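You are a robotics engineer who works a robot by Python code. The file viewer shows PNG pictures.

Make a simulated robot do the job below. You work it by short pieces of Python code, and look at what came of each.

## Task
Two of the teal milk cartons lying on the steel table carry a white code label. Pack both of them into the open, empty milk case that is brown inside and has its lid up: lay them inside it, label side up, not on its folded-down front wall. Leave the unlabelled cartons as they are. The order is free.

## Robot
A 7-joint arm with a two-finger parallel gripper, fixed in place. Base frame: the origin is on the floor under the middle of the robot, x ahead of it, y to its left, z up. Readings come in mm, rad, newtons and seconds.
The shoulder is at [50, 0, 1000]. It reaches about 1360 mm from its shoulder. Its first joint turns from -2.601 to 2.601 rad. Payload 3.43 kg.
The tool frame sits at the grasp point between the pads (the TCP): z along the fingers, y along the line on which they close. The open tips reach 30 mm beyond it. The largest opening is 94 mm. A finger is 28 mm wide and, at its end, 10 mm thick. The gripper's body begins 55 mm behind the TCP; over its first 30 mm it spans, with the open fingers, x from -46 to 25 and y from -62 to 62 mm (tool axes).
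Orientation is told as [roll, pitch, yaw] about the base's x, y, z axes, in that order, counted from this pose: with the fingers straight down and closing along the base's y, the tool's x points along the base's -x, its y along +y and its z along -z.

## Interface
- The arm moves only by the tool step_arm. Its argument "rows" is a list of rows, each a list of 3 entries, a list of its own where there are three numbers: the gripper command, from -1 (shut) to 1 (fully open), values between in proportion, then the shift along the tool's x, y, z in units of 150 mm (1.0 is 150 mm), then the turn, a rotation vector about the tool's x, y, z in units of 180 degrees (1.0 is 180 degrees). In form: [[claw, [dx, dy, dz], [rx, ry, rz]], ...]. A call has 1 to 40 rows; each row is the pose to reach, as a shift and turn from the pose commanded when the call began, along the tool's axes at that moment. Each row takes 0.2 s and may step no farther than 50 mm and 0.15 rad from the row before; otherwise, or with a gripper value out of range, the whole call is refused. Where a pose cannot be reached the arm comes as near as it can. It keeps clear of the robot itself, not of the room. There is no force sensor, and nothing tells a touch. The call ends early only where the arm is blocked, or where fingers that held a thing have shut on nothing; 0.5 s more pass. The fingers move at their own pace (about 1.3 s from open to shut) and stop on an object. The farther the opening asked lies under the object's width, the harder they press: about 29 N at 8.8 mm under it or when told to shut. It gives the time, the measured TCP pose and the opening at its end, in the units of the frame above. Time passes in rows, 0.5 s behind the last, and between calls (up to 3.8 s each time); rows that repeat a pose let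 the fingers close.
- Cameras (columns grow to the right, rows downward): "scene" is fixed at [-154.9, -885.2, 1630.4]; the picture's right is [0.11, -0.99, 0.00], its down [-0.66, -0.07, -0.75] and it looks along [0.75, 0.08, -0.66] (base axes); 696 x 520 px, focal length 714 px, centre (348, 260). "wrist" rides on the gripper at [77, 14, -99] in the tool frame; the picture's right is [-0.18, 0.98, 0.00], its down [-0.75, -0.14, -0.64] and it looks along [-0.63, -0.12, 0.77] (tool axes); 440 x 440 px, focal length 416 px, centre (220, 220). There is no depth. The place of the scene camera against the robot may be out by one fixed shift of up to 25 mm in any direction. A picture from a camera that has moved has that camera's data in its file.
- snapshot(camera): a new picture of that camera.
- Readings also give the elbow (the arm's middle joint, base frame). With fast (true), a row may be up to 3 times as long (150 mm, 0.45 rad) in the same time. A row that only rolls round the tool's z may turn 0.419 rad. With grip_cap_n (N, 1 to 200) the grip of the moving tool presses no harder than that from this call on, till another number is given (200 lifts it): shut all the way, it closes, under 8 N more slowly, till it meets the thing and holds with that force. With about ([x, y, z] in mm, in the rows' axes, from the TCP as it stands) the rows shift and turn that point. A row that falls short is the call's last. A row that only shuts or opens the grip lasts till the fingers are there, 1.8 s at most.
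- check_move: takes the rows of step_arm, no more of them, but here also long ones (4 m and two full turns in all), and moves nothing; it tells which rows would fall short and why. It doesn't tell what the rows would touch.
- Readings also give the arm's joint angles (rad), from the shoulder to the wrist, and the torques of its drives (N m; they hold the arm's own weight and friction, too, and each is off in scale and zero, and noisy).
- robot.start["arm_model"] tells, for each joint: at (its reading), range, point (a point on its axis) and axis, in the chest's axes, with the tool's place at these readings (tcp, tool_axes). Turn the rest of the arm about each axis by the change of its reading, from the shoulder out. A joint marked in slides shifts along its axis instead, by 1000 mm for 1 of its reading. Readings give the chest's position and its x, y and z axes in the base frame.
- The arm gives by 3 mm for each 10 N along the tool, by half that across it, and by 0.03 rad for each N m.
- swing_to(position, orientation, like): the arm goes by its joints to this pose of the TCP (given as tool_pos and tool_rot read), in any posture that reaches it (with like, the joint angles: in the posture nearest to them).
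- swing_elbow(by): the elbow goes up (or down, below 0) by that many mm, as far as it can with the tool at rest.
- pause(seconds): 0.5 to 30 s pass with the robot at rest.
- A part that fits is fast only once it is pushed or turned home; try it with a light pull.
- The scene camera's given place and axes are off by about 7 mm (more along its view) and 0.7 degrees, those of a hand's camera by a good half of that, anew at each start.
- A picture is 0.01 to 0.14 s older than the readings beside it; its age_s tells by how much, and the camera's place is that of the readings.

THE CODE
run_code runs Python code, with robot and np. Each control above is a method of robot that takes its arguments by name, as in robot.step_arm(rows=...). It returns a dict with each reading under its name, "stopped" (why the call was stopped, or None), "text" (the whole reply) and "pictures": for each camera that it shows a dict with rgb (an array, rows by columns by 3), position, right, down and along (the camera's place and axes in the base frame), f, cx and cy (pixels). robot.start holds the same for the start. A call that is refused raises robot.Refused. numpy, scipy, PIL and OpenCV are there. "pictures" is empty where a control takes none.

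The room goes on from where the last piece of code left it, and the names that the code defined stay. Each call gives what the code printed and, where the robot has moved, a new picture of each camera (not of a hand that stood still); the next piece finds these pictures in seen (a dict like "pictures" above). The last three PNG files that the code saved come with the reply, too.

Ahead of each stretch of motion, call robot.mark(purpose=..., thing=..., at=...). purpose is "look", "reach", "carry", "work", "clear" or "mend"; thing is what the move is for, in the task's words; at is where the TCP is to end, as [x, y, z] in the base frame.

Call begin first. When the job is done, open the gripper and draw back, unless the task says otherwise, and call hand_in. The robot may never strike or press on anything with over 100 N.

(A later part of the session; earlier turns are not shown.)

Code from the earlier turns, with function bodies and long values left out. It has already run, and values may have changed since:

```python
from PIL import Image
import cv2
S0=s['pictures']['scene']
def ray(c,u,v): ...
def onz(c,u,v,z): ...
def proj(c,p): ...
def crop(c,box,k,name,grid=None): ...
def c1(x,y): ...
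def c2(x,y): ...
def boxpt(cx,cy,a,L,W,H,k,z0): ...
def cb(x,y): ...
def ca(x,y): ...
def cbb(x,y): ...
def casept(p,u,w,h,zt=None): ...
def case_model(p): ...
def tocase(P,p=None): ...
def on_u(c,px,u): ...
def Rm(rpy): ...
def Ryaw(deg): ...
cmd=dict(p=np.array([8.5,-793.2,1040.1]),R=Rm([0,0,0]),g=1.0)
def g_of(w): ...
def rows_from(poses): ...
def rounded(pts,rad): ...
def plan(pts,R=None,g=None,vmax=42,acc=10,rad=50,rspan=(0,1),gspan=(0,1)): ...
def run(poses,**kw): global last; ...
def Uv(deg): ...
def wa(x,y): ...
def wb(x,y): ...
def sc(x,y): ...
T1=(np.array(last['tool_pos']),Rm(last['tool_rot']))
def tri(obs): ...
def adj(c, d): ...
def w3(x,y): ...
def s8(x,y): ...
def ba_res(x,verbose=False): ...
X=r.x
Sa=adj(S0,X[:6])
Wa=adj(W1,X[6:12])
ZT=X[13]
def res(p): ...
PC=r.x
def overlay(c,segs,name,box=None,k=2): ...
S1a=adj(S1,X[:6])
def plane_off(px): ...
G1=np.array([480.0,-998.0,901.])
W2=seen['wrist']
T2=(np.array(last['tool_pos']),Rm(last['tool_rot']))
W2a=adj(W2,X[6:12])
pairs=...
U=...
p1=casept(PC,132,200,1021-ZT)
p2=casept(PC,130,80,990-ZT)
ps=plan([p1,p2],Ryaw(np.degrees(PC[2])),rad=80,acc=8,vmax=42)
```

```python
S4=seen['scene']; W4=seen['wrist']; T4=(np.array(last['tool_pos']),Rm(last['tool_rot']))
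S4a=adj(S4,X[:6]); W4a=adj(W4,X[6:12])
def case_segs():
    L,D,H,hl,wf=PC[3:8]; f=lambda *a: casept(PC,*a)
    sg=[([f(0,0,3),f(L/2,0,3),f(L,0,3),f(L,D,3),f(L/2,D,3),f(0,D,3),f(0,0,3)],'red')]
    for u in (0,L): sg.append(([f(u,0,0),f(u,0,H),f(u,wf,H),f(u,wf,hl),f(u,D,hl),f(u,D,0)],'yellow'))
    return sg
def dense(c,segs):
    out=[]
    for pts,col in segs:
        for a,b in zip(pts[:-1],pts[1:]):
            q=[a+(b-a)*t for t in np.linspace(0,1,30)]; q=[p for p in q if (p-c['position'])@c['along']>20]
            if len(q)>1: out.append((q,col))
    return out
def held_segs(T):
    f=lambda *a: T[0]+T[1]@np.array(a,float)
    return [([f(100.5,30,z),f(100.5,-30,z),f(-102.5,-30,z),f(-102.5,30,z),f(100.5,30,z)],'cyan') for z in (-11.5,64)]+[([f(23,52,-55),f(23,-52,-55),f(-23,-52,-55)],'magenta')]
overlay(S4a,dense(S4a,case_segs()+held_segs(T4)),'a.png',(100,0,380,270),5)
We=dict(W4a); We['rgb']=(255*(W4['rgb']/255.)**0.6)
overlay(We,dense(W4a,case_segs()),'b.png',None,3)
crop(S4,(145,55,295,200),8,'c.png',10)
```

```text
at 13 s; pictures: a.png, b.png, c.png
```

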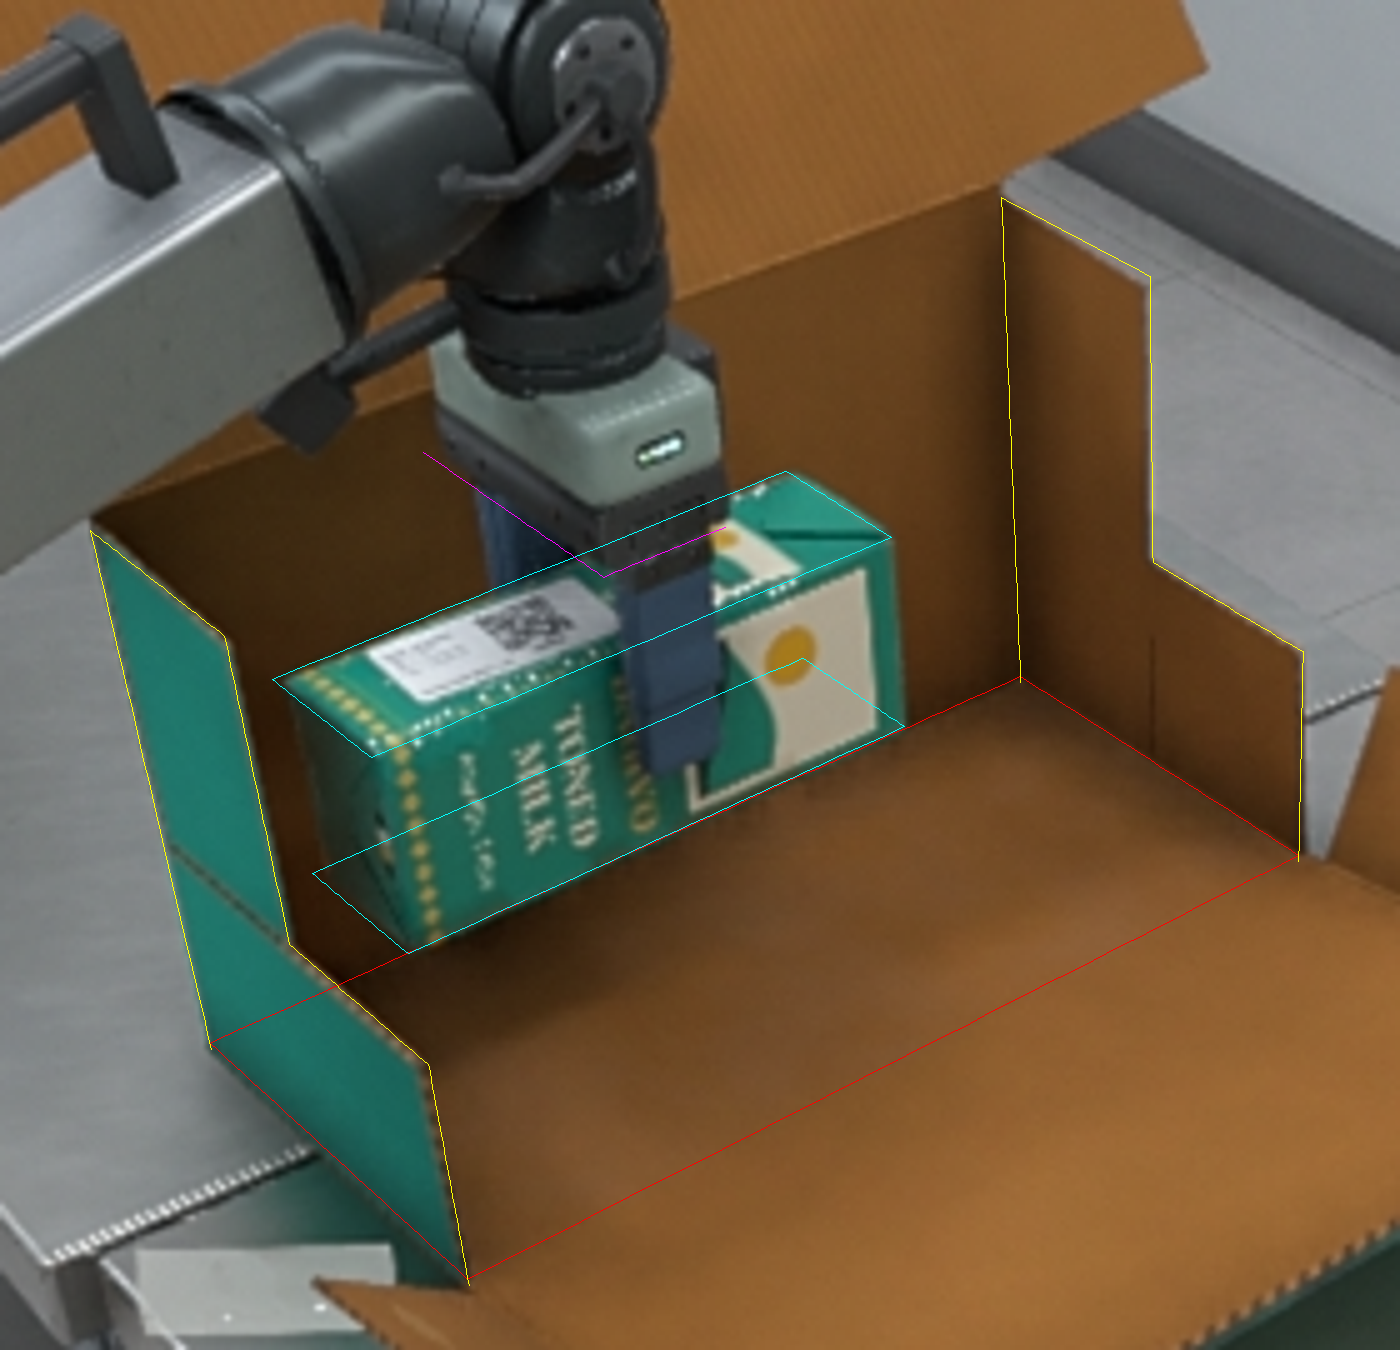

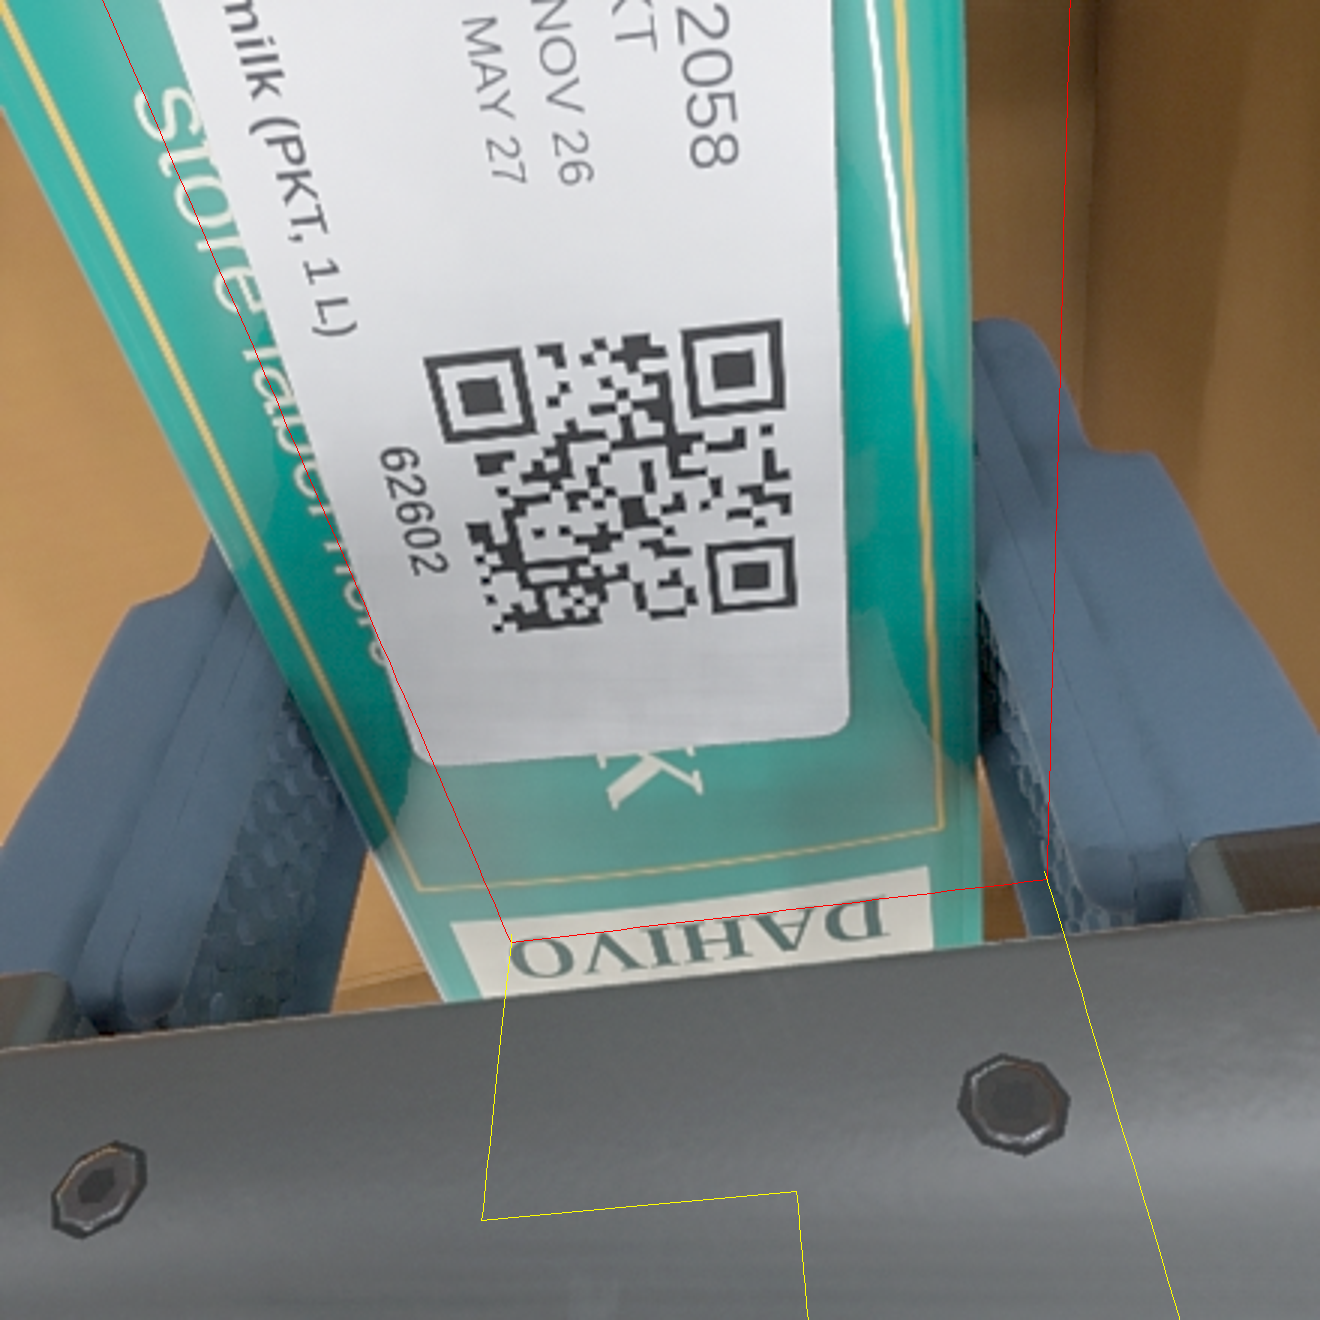

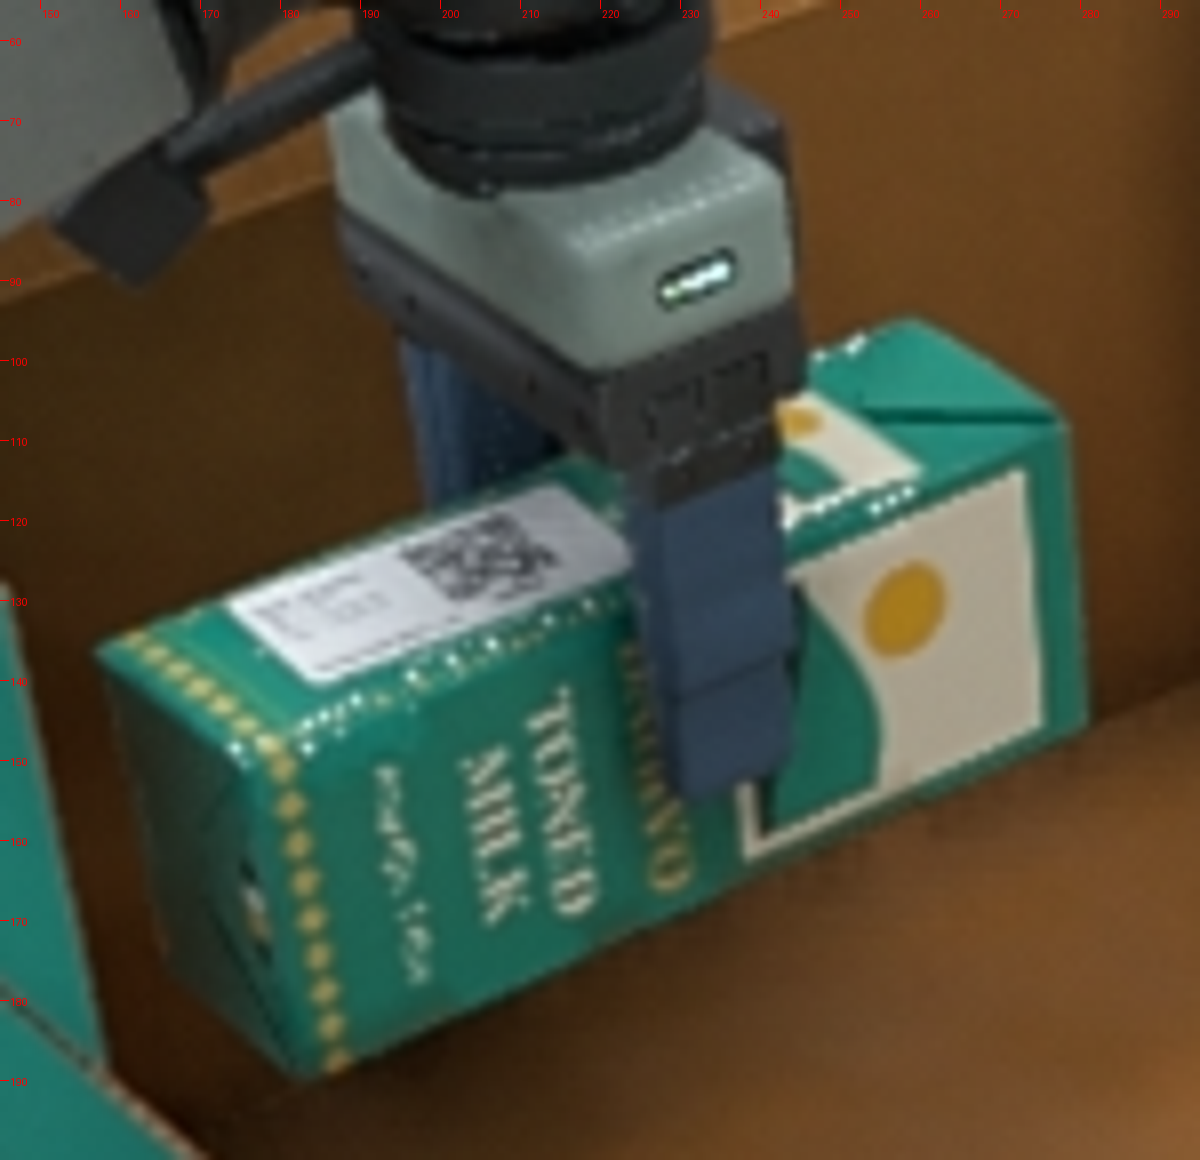

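```python
for h in (0,3,6):
    print(h,'wrist crease',[tocase(onz(W4a,x/3,y/3,ZT+h)) for x,y in ((1100,10),(1093,200),(1086,430))],'far fold',tocase(onz(W4a,380/3,982/3,ZT+h+6)))
    print(h,'scene crease',[tocase(onz(Sa,*p,ZT+h)) for p in (ca(345,583),ca(600,470),ca(890,338),cbb(121,578))])
def on_w(c,px,w):
    o=tocase(c['position']); d=tocase(c['position']+ray(c,*px))-o
    return o+d*(w-o[1])/d[1]
print('hinge',[on_w(Sa,p,-3) for p in (ca(100,110),ca(395,2),cbb(5,118),cbb(98,85))])
print('tcp',tocase(T4[0]),'cmd',tocase(cmd['p']))
# gripper body corners in tool frame (plane x=23)
def on_tool(c,T,px,axis,val):
    o=T[1].T@(c['position']-T[0]); d=T[1].T@ray(c,*px); return o+d*(val-o[axis])/d[axis]
for xx in (20,23,25):
    print(xx,[on_tool(S4a,T4,(145+x/8,55+y/8),0,xx) for x,y in ((345,292),(612,472),(328,108))],[on_tool(S1a,T1,s8(x,y),0,xx) for x,y in ((85,272),(568,688))])
Se=dict(S0); Se['rgb']=np.clip((S0['rgb'].astype(float)-30)*1.7,0,255)
crop(Se,(130,110,390,290),5,'a.png',10)
```

```text
0 wrist crease [array([126.1,  -6.1,   0. ]), array([160.9,  -6.3,   0. ]), array([213.7,  -6.8,   0. ])] far fold [377.1 213.5   6. ]
0 scene crease [array([56.2, -3.4,  0. ]), array([165.9,  -2.1,   0. ]), array([303.8,  -2.5,   0. ]), array([371. ,  -2.9,   0. ])]
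3 wrist crease [array([125.2,  -5.3,   3. ]), array([159.6,  -5.4,   3. ]), array([211.7,  -6. ,   3. ])] far fold [373.1 211.6   9. ]
3 scene crease [array([54.4,  0.4,  3. ]), array([163.7,   1.7,   3. ]), array([301.1,   1.3,   3. ]), array([368.1,   0.9,   3. ])]
6 wrist crease [array([124.4,  -4.5,   6. ]), array([158.3,  -4.6,   6. ]), array([209.8,  -5.1,   6. ])] far fold [369.  209.7  12. ]
6 scene crease [array([52.7,  4.2,  6. ]), array([161.5,   5.5,   6. ]), array([298.4,   5.1,   6. ]), array([365.1,   4.7,   6. ])]
hinge [array([  5.8,  -3. , 210.9]), array([113.7,  -3. , 211.3]), array([326.5,  -3. , 211. ]), array([369.5,  -3. , 210.7])]
tcp [128.7  78.8 153. ] cmd [130.   80.  153.3]
20 [array([ 20. ,  46.5, -54.4]), array([ 20. , -49.7, -55.4]), array([ 20. ,  41.2, -97.1])] [array([ 20. ,  54.3, -50.4]), array([ 20. , -44.7, -50.5])]
23 [array([ 23. ,  40.8, -57.9]), array([ 23. , -54.8, -58.8]), array([  23. ,   35.6, -100.3])] [array([ 23. ,  50.9, -54.5]), array([ 23. , -47.3, -54.6])]
25 [array([ 25. ,  37. , -60.2]), array([ 25. , -58.2, -61.1]), array([  25. ,   31.8, -102.4])] [array([ 25. ,  48.6, -57.2]), array([ 25. , -49.1, -57.3])]
at 13 s; pictures: a.png
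```

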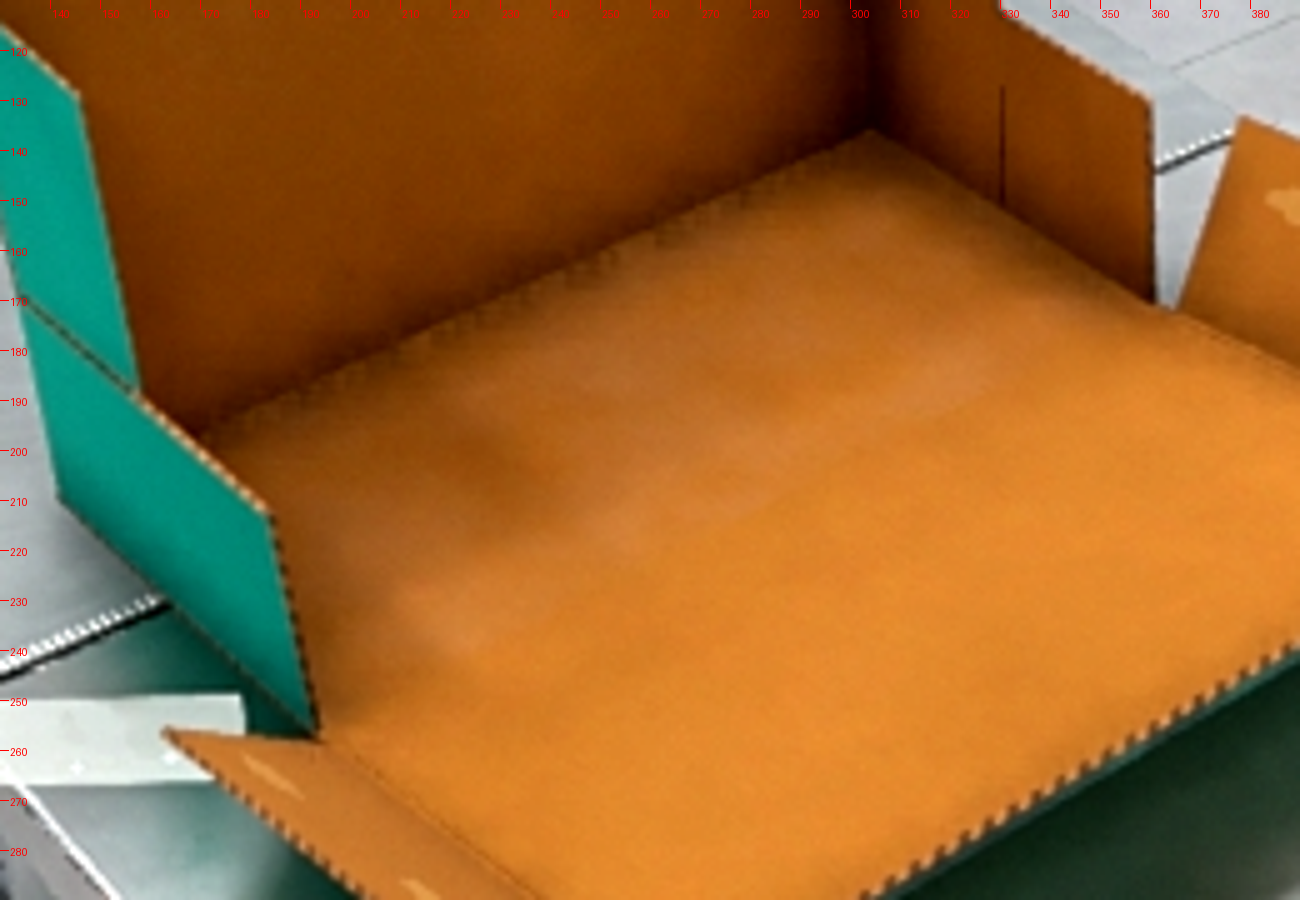

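```python
PA=casept(PC,119,57.5,903.8-ZT)
robot.mark(purpose='carry',thing='first labelled milk carton into the open milk case',at=PA.round(1).tolist())
ps=plan([PA+[0,0,45],PA],rad=25,acc=4,vmax=22)
print(len(ps))
run(ps)
```

```text
9
clock: 15.1
tool_pos: [866.2, -558.6, 903.7]
tool_rot: [0.002, -0.003, -0.736]
gripper_width: 64.9
joint angles: [0.6, 1.676, 0.239, 0.255, 0.002, -1.672, 0.136]
joint torques: [-4.02, 40.13, 7.38, 3.6, -0.15, 0.03, 0.17]
elbow: [784.6, -504.1, 1091.4]
joints allow a turn about the tool's z of: [2.793, -3.142]
chest position: [0.9, 0.6, 999.4]
chest axes: [[1.0, 0.0, -0.0003], [0.0, 1.0, 0.0002], [0.0003, -0.0002, 1.0]]
stopped: None  cmd [ 866.1 -558.2  903.8]
at 15 s; pictures: scene, wrist
```

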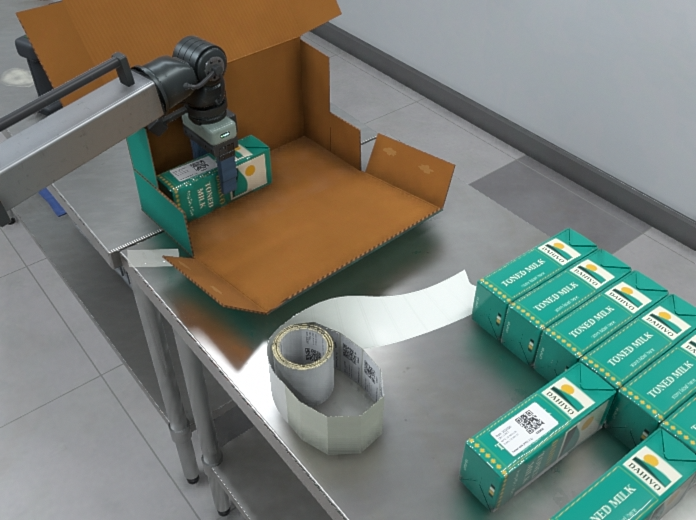

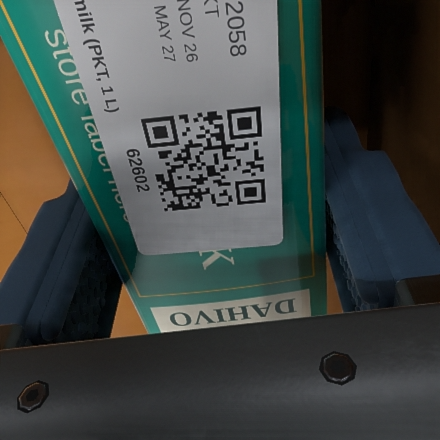

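```python
S5=seen['scene']; W5=seen['wrist']; T5=(np.array(last['tool_pos']),Rm(last['tool_rot']))
S5a=adj(S5,X[:6]); W5a=adj(W5,X[6:12])
overlay(S5a,dense(S5a,case_segs()+held_segs(T5)),'a.png',(100,20,380,270),5)
We=dict(W5a); We['rgb']=(255*(W5['rgb']/255.)**0.5)
overlay(We,dense(W5a,case_segs()),'b.png',None,3)
def gray(c): return cv2.cvtColor(c['rgb'].astype('uint8'),cv2.COLOR_RGB2GRAY).astype(np.float32)
print(cv2.phaseCorrelate(gray(W4)[100:220,135:275],gray(W5)[100:220,135:275]))
print(tocase(T5[0]),[tocase(onz(W5a,x,y,ZT+3)) for x,y in ((1,194),(25,231))])
```

```text
((0.03417625588789974, 0.09045841277415434), 1.0031209387161113)
[119.3  57.8  67. ] [array([141.1, 161.6,   3. ]), array([164.6, 161.9,   3. ])]
at 15 s; pictures: a.png, b.png
```

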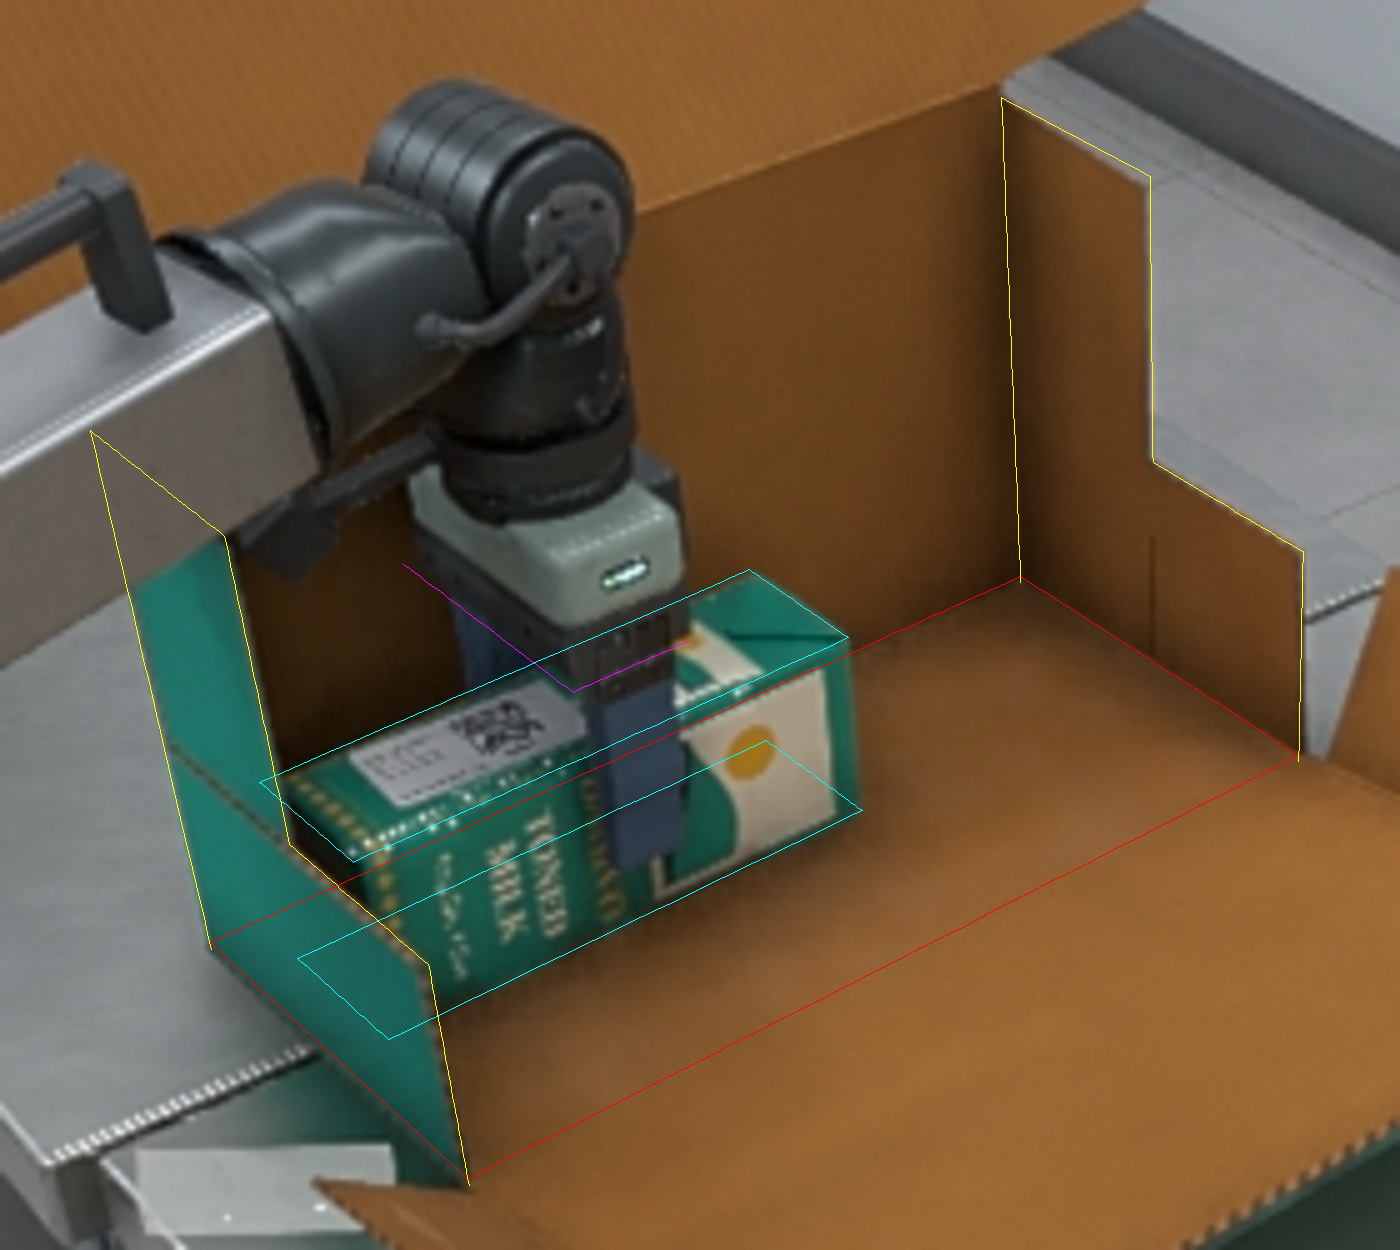

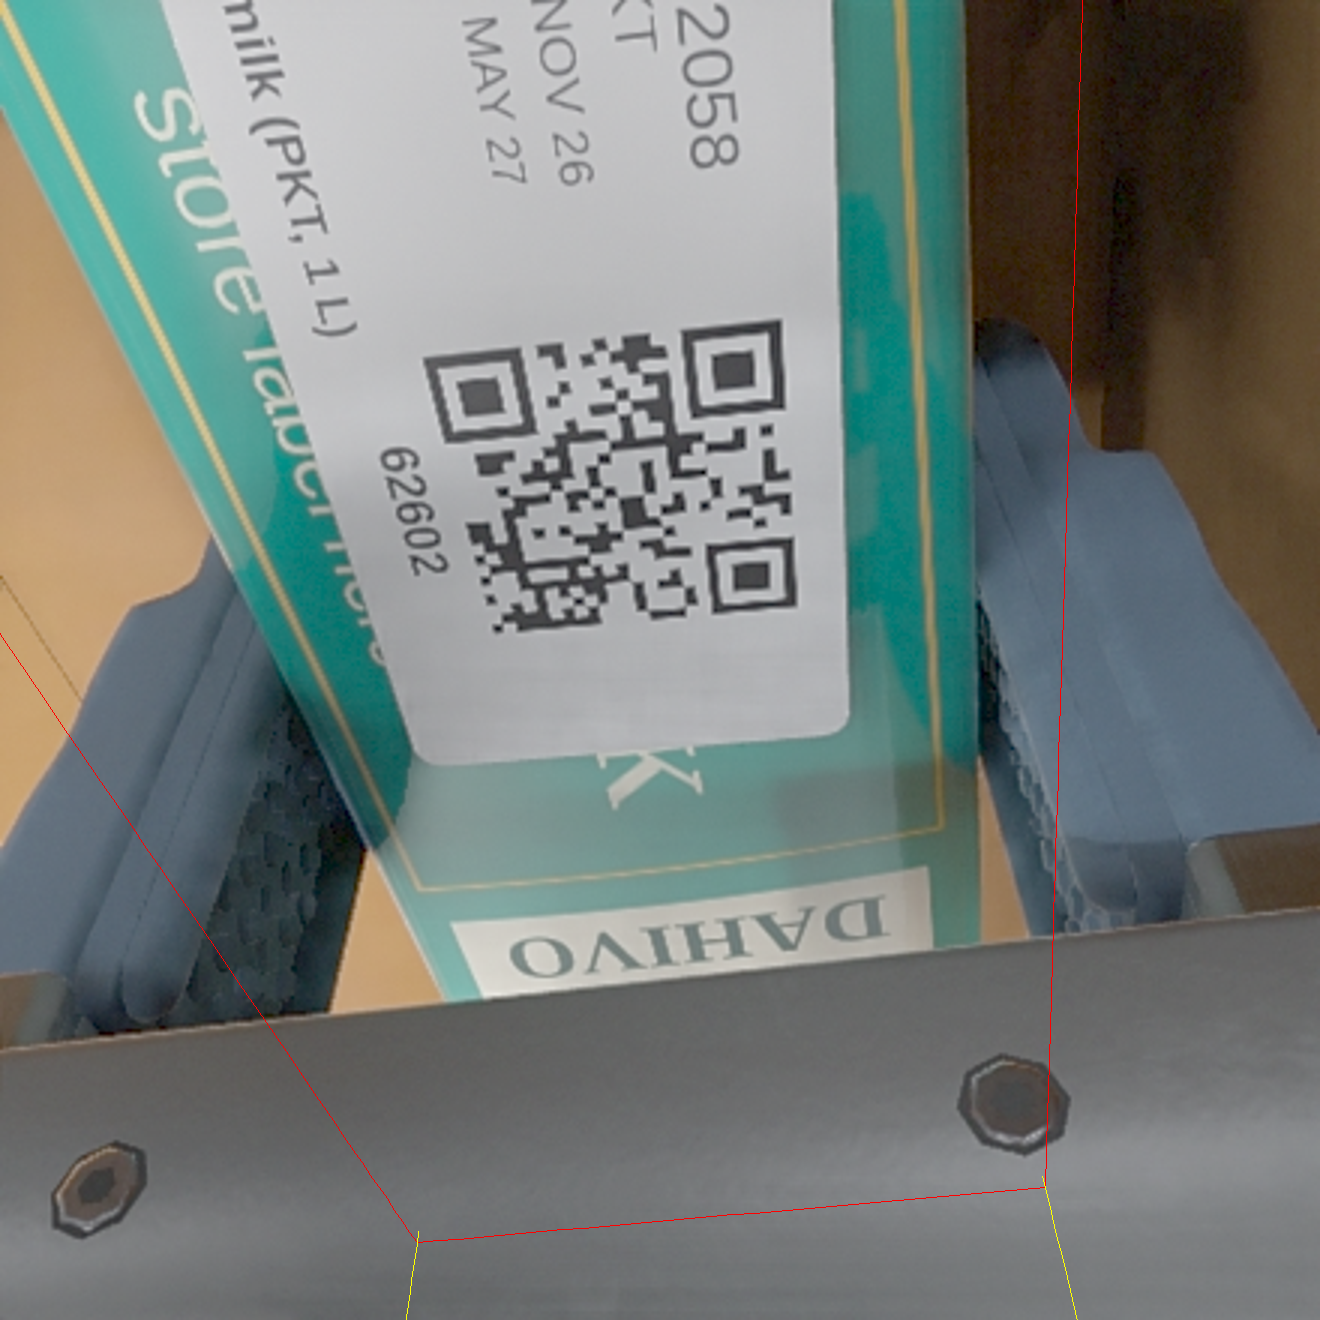

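```python
pe=casept(PC,119,125,1020-ZT)
robot.mark(purpose='clear',thing='first labelled milk carton in the case',at=pe.round(1).tolist())
run([(cmd['p'],cmd['R'],g_of(76))])
if last['gripper_width']>71:
    run(plan([PA+[0,0,100],pe],rad=40,acc=10,vmax=40))
```

```text
clock: 15.9
tool_pos: [866.2, -558.4, 904.0]
tool_rot: [0.001, -0.003, -0.734]
gripper_width: 76.3
joint angles: [0.599, 1.676, 0.241, 0.255, 0.0, -1.674, 0.136]
joint torques: [-2.98, 31.79, 7.46, 3.27, -0.03, 0.35, 0.19]
elbow: [784.6, -504.1, 1091.4]
joints allow a turn about the tool's z of: [2.793, -3.142]
chest position: [0.7, 0.7, 999.4]
chest axes: [[1.0, 0.0, 0.0], [0.0, 1.0, 0.0], [0.0, 0.0, 1.0]]
stopped: None  cmd [ 866.1 -558.2  903.8]
clock: 17.7
tool_pos: [821.7, -607.3, 1019.1]
tool_rot: [0.003, -0.003, -0.734]
gripper_width: 76.3
joint angles: [0.668, 1.791, 0.246, 0.26, 0.002, -1.789, 0.068]
joint torques: [-3.37, 31.7, 12.65, 6.44, -0.23, 0.21, 0.18]
elbow: [746.4, -546.0, 1197.2]
joints allow a turn about the tool's z of: [2.793, -2.967]
chest position: [0.7, 0.7, 999.4]
chest axes: [[1.0, 0.0, 0.0], [0.0, 1.0, 0.0], [0.0, 0.0, 1.0]]
stopped: None  cmd [ 820.8 -608.2 1020. ]
at 18 s; pictures: scene, wrist
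```

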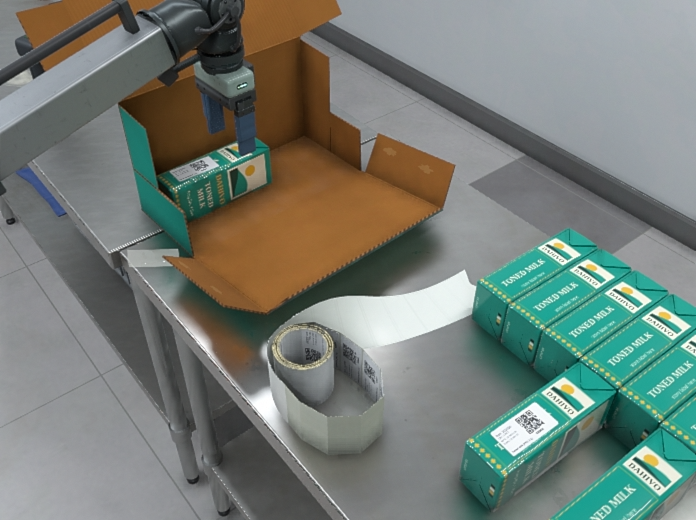

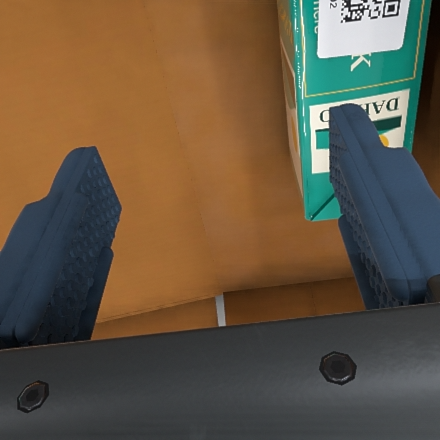

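```python
S6=seen['scene']; W6=seen['wrist']; T6=(np.array(last['tool_pos']),Rm(last['tool_rot']))
W6a=adj(W6,X[6:12])
print('far wall foot',[tocase(onz(W6a,x,y,ZT+3)) for x,y in ((223.5,292),(352,277))])
print('A top front edge',[tocase(onz(W6a,x,y,ZT+78)) for x,y in ((290,2),(297,100),(305,221),(338,218))])
print('A bottom front edge',[tocase(onz(W6a,x,y,ZT+5)) for x,y in ((276,2),(283,100),(289,150))])
print('c2 by wrist',[onz(Wa,*w3(x,y),912) for x,y in ((446,679),(252,706))],[boxpt(393.3,-1082.4,np.radians(-47),203,59,76,k,ZT) for k in ((1,1,1),(1,-1,1))])
overlay(W6a,dense(W6a,case_segs()),'a.png',None,3)
G2=np.array([392.8,-1082.0,901.])
ps=plan([G2+[0,0,115],G2],Ryaw(-47.0),g=1.0,rad=60,acc=10,vmax=46,rspan=(0,0.75),gspan=(0.1,0.4))
print(len(ps),robot.check_move(rows=rows_from(ps))['text'])
robot.mark(purpose='reach',thing='second labelled milk carton',at=G2.tolist())
run(ps)
```

```text
far wall foot [array([367.5, 163.5,   3. ]), array([368. ,  36.6,   3. ])]
A top front edge [array([94.1, 86.6, 78. ]), array([139.3,  86.3,  78. ]), array([220.2,  86.3,  78. ]), array([221.4,  66.1,  78. ])]
A bottom front edge [array([111.1,  86.6,   5. ]), array([172.9,  87.6,   5. ]), array([213.1,  86.5,   5. ])]
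c2 by wrist [array([  483. , -1136.8,   912. ]), array([  441.5, -1177.5,   912. ])] [array([  484.1, -1136.5,   912.7]), array([  440.9, -1176.8,   912.7])]
20 every row is in reach
clock: 22.1
tool_pos: [392.3, -1082.1, 901.8]
tool_rot: [-0.002, 0.001, -0.819]
gripper_width: 92.8
joint angles: [1.264, 1.66, 0.314, 0.325, -0.002, -1.658, -0.445]
joint torques: [-3.32, 37.2, 6.82, 3.41, -0.16, 0.27, 0.24]
elbow: [362.9, -985.5, 1092.5]
joints allow a turn about the tool's z of: [3.316, -2.443]
chest position: [0.7, 0.7, 999.4]
chest axes: [[1.0, 0.0, 0.0], [0.0, 1.0, 0.0], [0.0, 0.0, 1.0]]
stopped: None  cmd [  392.8 -1082.    901. ]
at 22 s; pictures: scene, wrist, a.png
```

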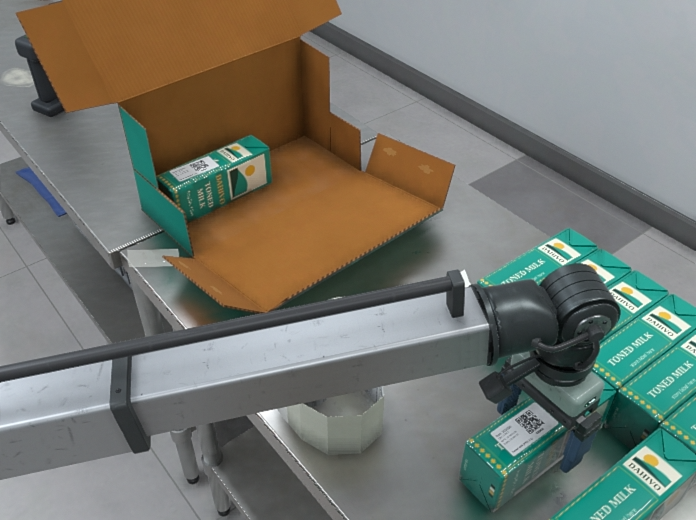

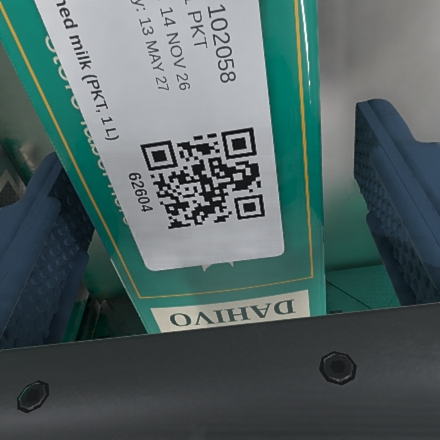

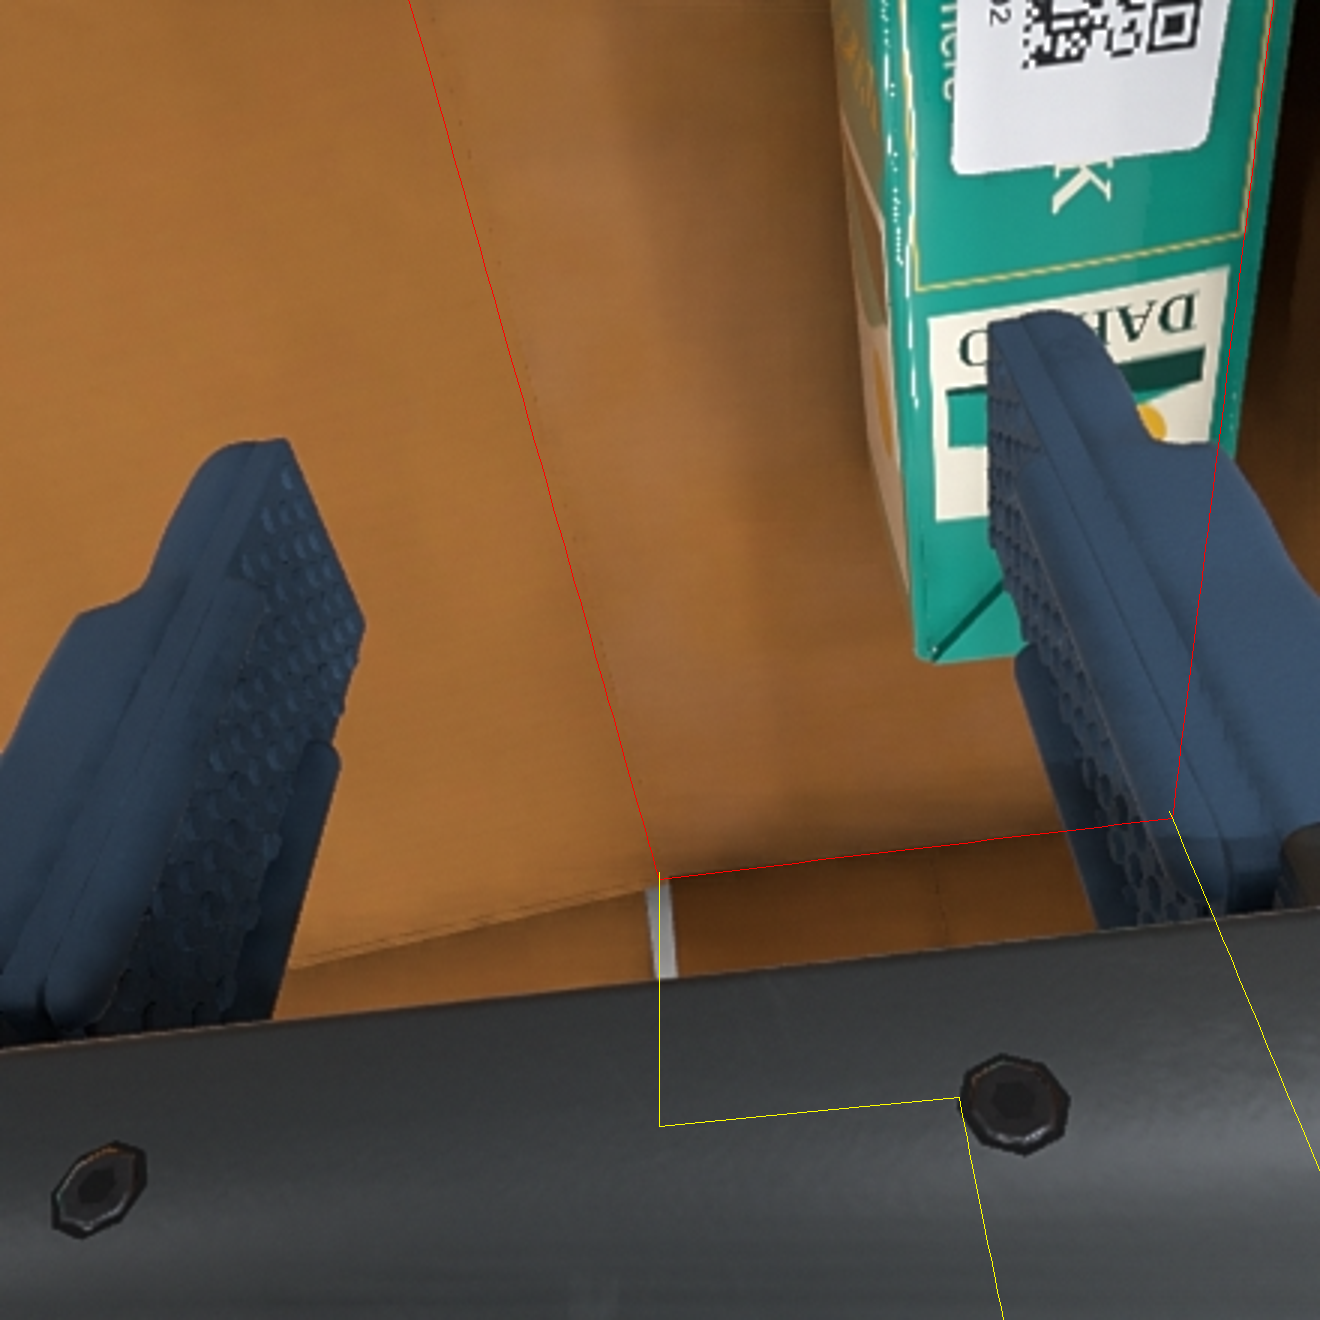

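```python
W7=seen['wrist']
robot.mark(purpose='reach',thing='second labelled milk carton',at=G2.tolist())
run([(cmd['p'],cmd['R'],-1.0)])
if 58<last['gripper_width']<70:
    PB=casept(PC,251,124.5,903.5-ZT)
    robot.mark(purpose='carry',thing='second labelled milk carton into the open milk case',at=PB.round(1).tolist())
    ps=plan([G2-6*U+[0,0,125],casept(PC,240,230,1026-ZT),casept(PC,250,128,995-ZT)],Ryaw(np.degrees(PC[2])),rad=[45,70],acc=8,vmax=40,rspan=(0.2,0.95))
    print(len(ps),robot.check_move(rows=rows_from(ps))['text'])
    run(ps)
```

```text
clock: 23.7
tool_pos: [392.1, -1082.3, 902.0]
tool_rot: [-0.004, -0.001, -0.819]
gripper_width: 65.2
joint angles: [1.264, 1.66, 0.314, 0.325, -0.002, -1.658, -0.445]
joint torques: [-6.36, 36.73, 4.68, 0.92, 0.33, -0.17, 0.18]
elbow: [362.9, -985.5, 1092.5]
joints allow a turn about the tool's z of: [3.316, -2.443]
chest position: [0.7, 0.6, 999.4]
chest axes: [[1.0, 0.0, 0.0001], [0.0, 1.0, 0.0001], [-0.0001, -0.0001, 1.0]]
stopped: None  cmd [  392.8 -1082.    901. ]
24 every row is in reach
clock: 29.6
tool_pos: [916.0, -698.6, 994.7]
tool_rot: [-0.002, 0.0, -0.736]
gripper_width: 65.2
joint angles: [0.677, 1.745, 0.309, 0.319, -0.002, -1.745, 0.056]
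joint torques: [-2.84, 48.0, 11.97, 6.84, -0.16, 0.18, 0.2]
elbow: [838.5, -637.6, 1175.9]
joints allow a turn about the tool's z of: [2.793, -2.967]
chest position: [1.0, 0.5, 999.4]
chest axes: [[1.0, 0.0, -0.0003], [0.0, 1.0, 0.0002], [0.0003, -0.0002, 1.0]]
stopped: None  cmd [ 915.9 -698.4  995. ]
at 30 s; pictures: scene, wrist
```

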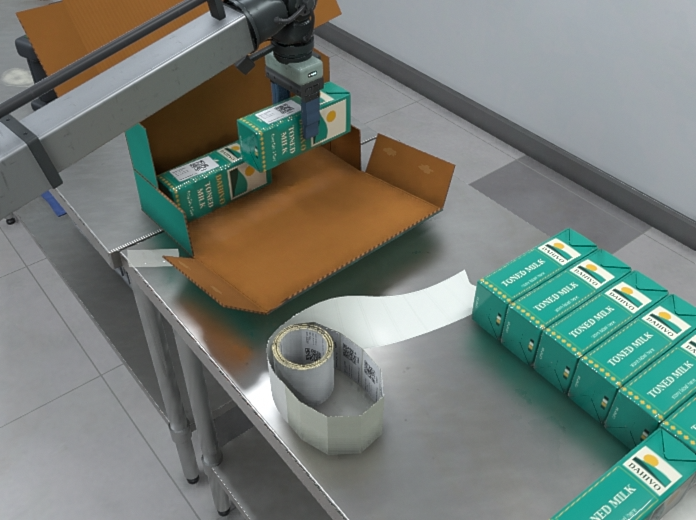

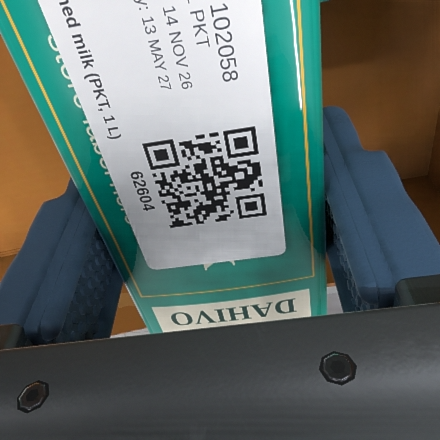

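```python
PB=casept(PC,250,123.5,903.8-ZT)
robot.mark(purpose='carry',thing='second labelled milk carton into the open milk case',at=PB.round(1).tolist())
run(plan([casept(PC,250,126,945-ZT),PB],rad=15,acc=4,vmax=22))
```

```text
clock: 31.7
tool_pos: [920.7, -694.5, 904.5]
tool_rot: [-0.002, 0.0, -0.736]
gripper_width: 65.2
joint angles: [0.674, 1.665, 0.304, 0.314, -0.002, -1.665, 0.061]
joint torques: [-3.35, 48.24, 8.0, 4.06, -0.15, 0.29, 0.23]
elbow: [841.4, -632.4, 1095.8]
joints allow a turn about the tool's z of: [2.793, -2.967]
chest position: [1.0, 0.5, 999.4]
chest axes: [[1.0, 0.0, -0.0003], [0.0, 1.0, 0.0003], [0.0003, -0.0003, 1.0]]
stopped: None  cmd [ 918.9 -695.1  903.8]
at 32 s; pictures: scene, wrist
```

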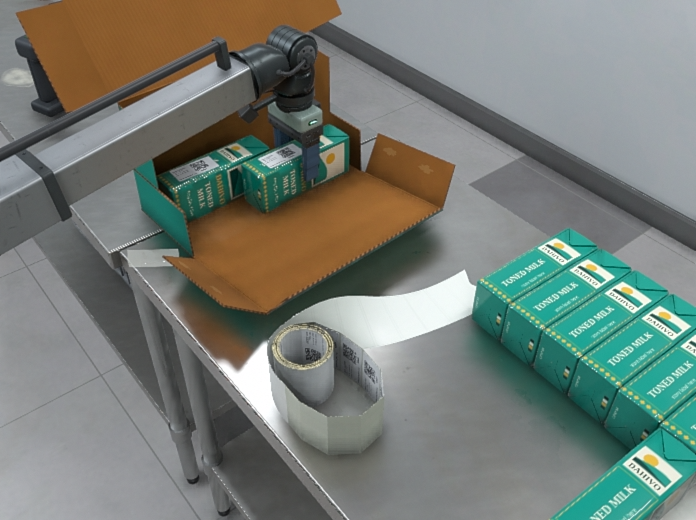

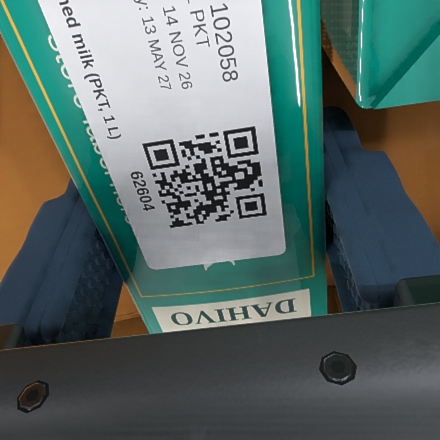

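```python
print(tocase(last['tool_pos']))
PB2=PB-[0,0,1.5]
robot.mark(purpose='carry',thing='second labelled milk carton into the open milk case',at=PB2.round(1).tolist())
run([(PB2,cmd['R'],-1.0)])
pe=casept(PC,170,250,1110-ZT)
robot.mark(purpose='clear',thing='second labelled milk carton in the case',at=pe.round(1).tolist())
run([(cmd['p'],cmd['R'],1.0)])
if last['gripper_width']>80:
    run(plan([PB2+[0,0,120],pe],rad=55,acc=10,vmax=42))
```

```text
[250.9 121.9  67.8]
clock: 32.2
tool_pos: [917.9, -694.0, 904.3]
tool_rot: [-0.002, 0.0, -0.736]
gripper_width: 65.2
joint angles: [0.674, 1.665, 0.304, 0.314, -0.002, -1.663, 0.059]
joint torques: [-2.25, 45.27, 8.51, 4.25, -0.26, -0.02, 0.26]
elbow: [839.6, -631.7, 1096.3]
joints allow a turn about the tool's z of: [2.793, -2.967]
chest position: [0.9, 0.5, 999.4]
chest axes: [[1.0, 0.0, -0.0003], [0.0, 1.0, 0.0002], [0.0003, -0.0002, 1.0]]
stopped: None  cmd [ 918.9 -695.1  902.3]
clock: 33.9
tool_pos: [920.2, -695.5, 901.2]
tool_rot: [-0.002, 0.0, -0.736]
gripper_width: 94.1
joint angles: [0.674, 1.662, 0.304, 0.314, -0.002, -1.662, 0.059]
joint torques: [-3.52, 36.02, 6.8, 3.05, -0.16, 0.33, 0.2]
elbow: [844.1, -631.8, 1092.5]
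joints allow a turn about the tool's z of: [2.793, -2.967]
chest position: [0.7, 0.7, 999.4]
chest axes: [[1.0, 0.0, 0.0], [0.0, 1.0, 0.0], [0.0, 0.0, 1.0]]
stopped: None  cmd [ 918.9 -695.1  902.3]
clock: 36.3
tool_pos: [774.5, -733.6, 1109.5]
tool_rot: [-0.002, 0.0, -0.736]
gripper_width: 94.1
joint angles: [0.792, 1.862, 0.284, 0.293, -0.002, -1.862, -0.058]
joint torques: [-3.33, 33.89, 15.02, 8.87, -0.22, 0.17, 0.13]
elbow: [708.6, -664.5, 1279.7]
joints allow a turn about the tool's z of: [2.967, -2.967]
chest position: [0.7, 0.7, 999.4]
chest axes: [[1.0, 0.0, 0.0], [0.0, 1.0, 0.0], [0.0, 0.0, 1.0]]
stopped: None  cmd [ 774.7 -735.1 1110. ]
at 36 s; pictures: scene, wrist
```

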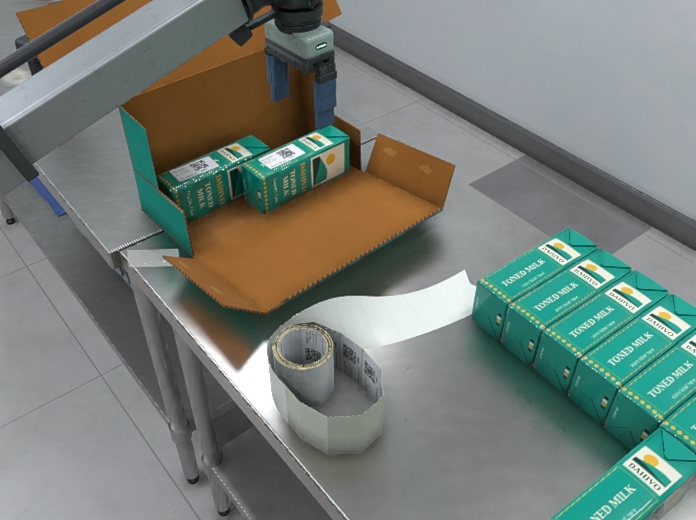

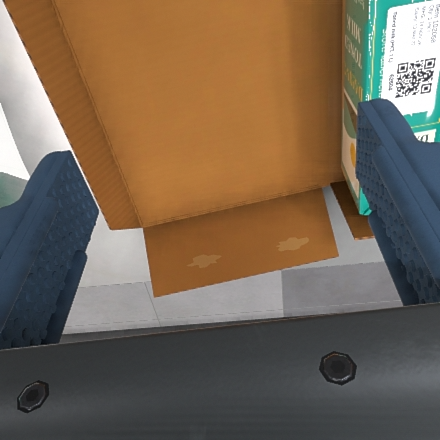

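```python
S9=seen['scene']; W9=seen['wrist']; S9a=adj(S9,X[:6]); W9a=adj(W9,X[6:12])
print('B bottom front edge',[tocase(onz(W9a,x,y,ZT+5)) for x,y in ((343,5),(341.5,90),(342,168))],'side wall front foot',tocase(onz(W9a,331,183,ZT+3)))
crop(S9,(130,100,390,280),5,'a.png')
crop(W9,(260,0,440,260),5,'b.png')
d=np.abs(cv2.GaussianBlur(S9['rgb'].astype(np.float32),(3,3),0)-cv2.GaussianBlur(S0['rgb'].astype(np.float32),(3,3),0)).max(2)
Image.fromarray(np.clip(d*4,0,255).astype('uint8')).save('c.png')
```

```text
B bottom front edge [array([195.2, 153.1,   5. ]), array([265.8, 153.9,   5. ]), array([350.5, 152.9,   5. ])] side wall front foot [369.1 163.8   3. ]
at 36 s; pictures: a.png, b.png, c.png
```

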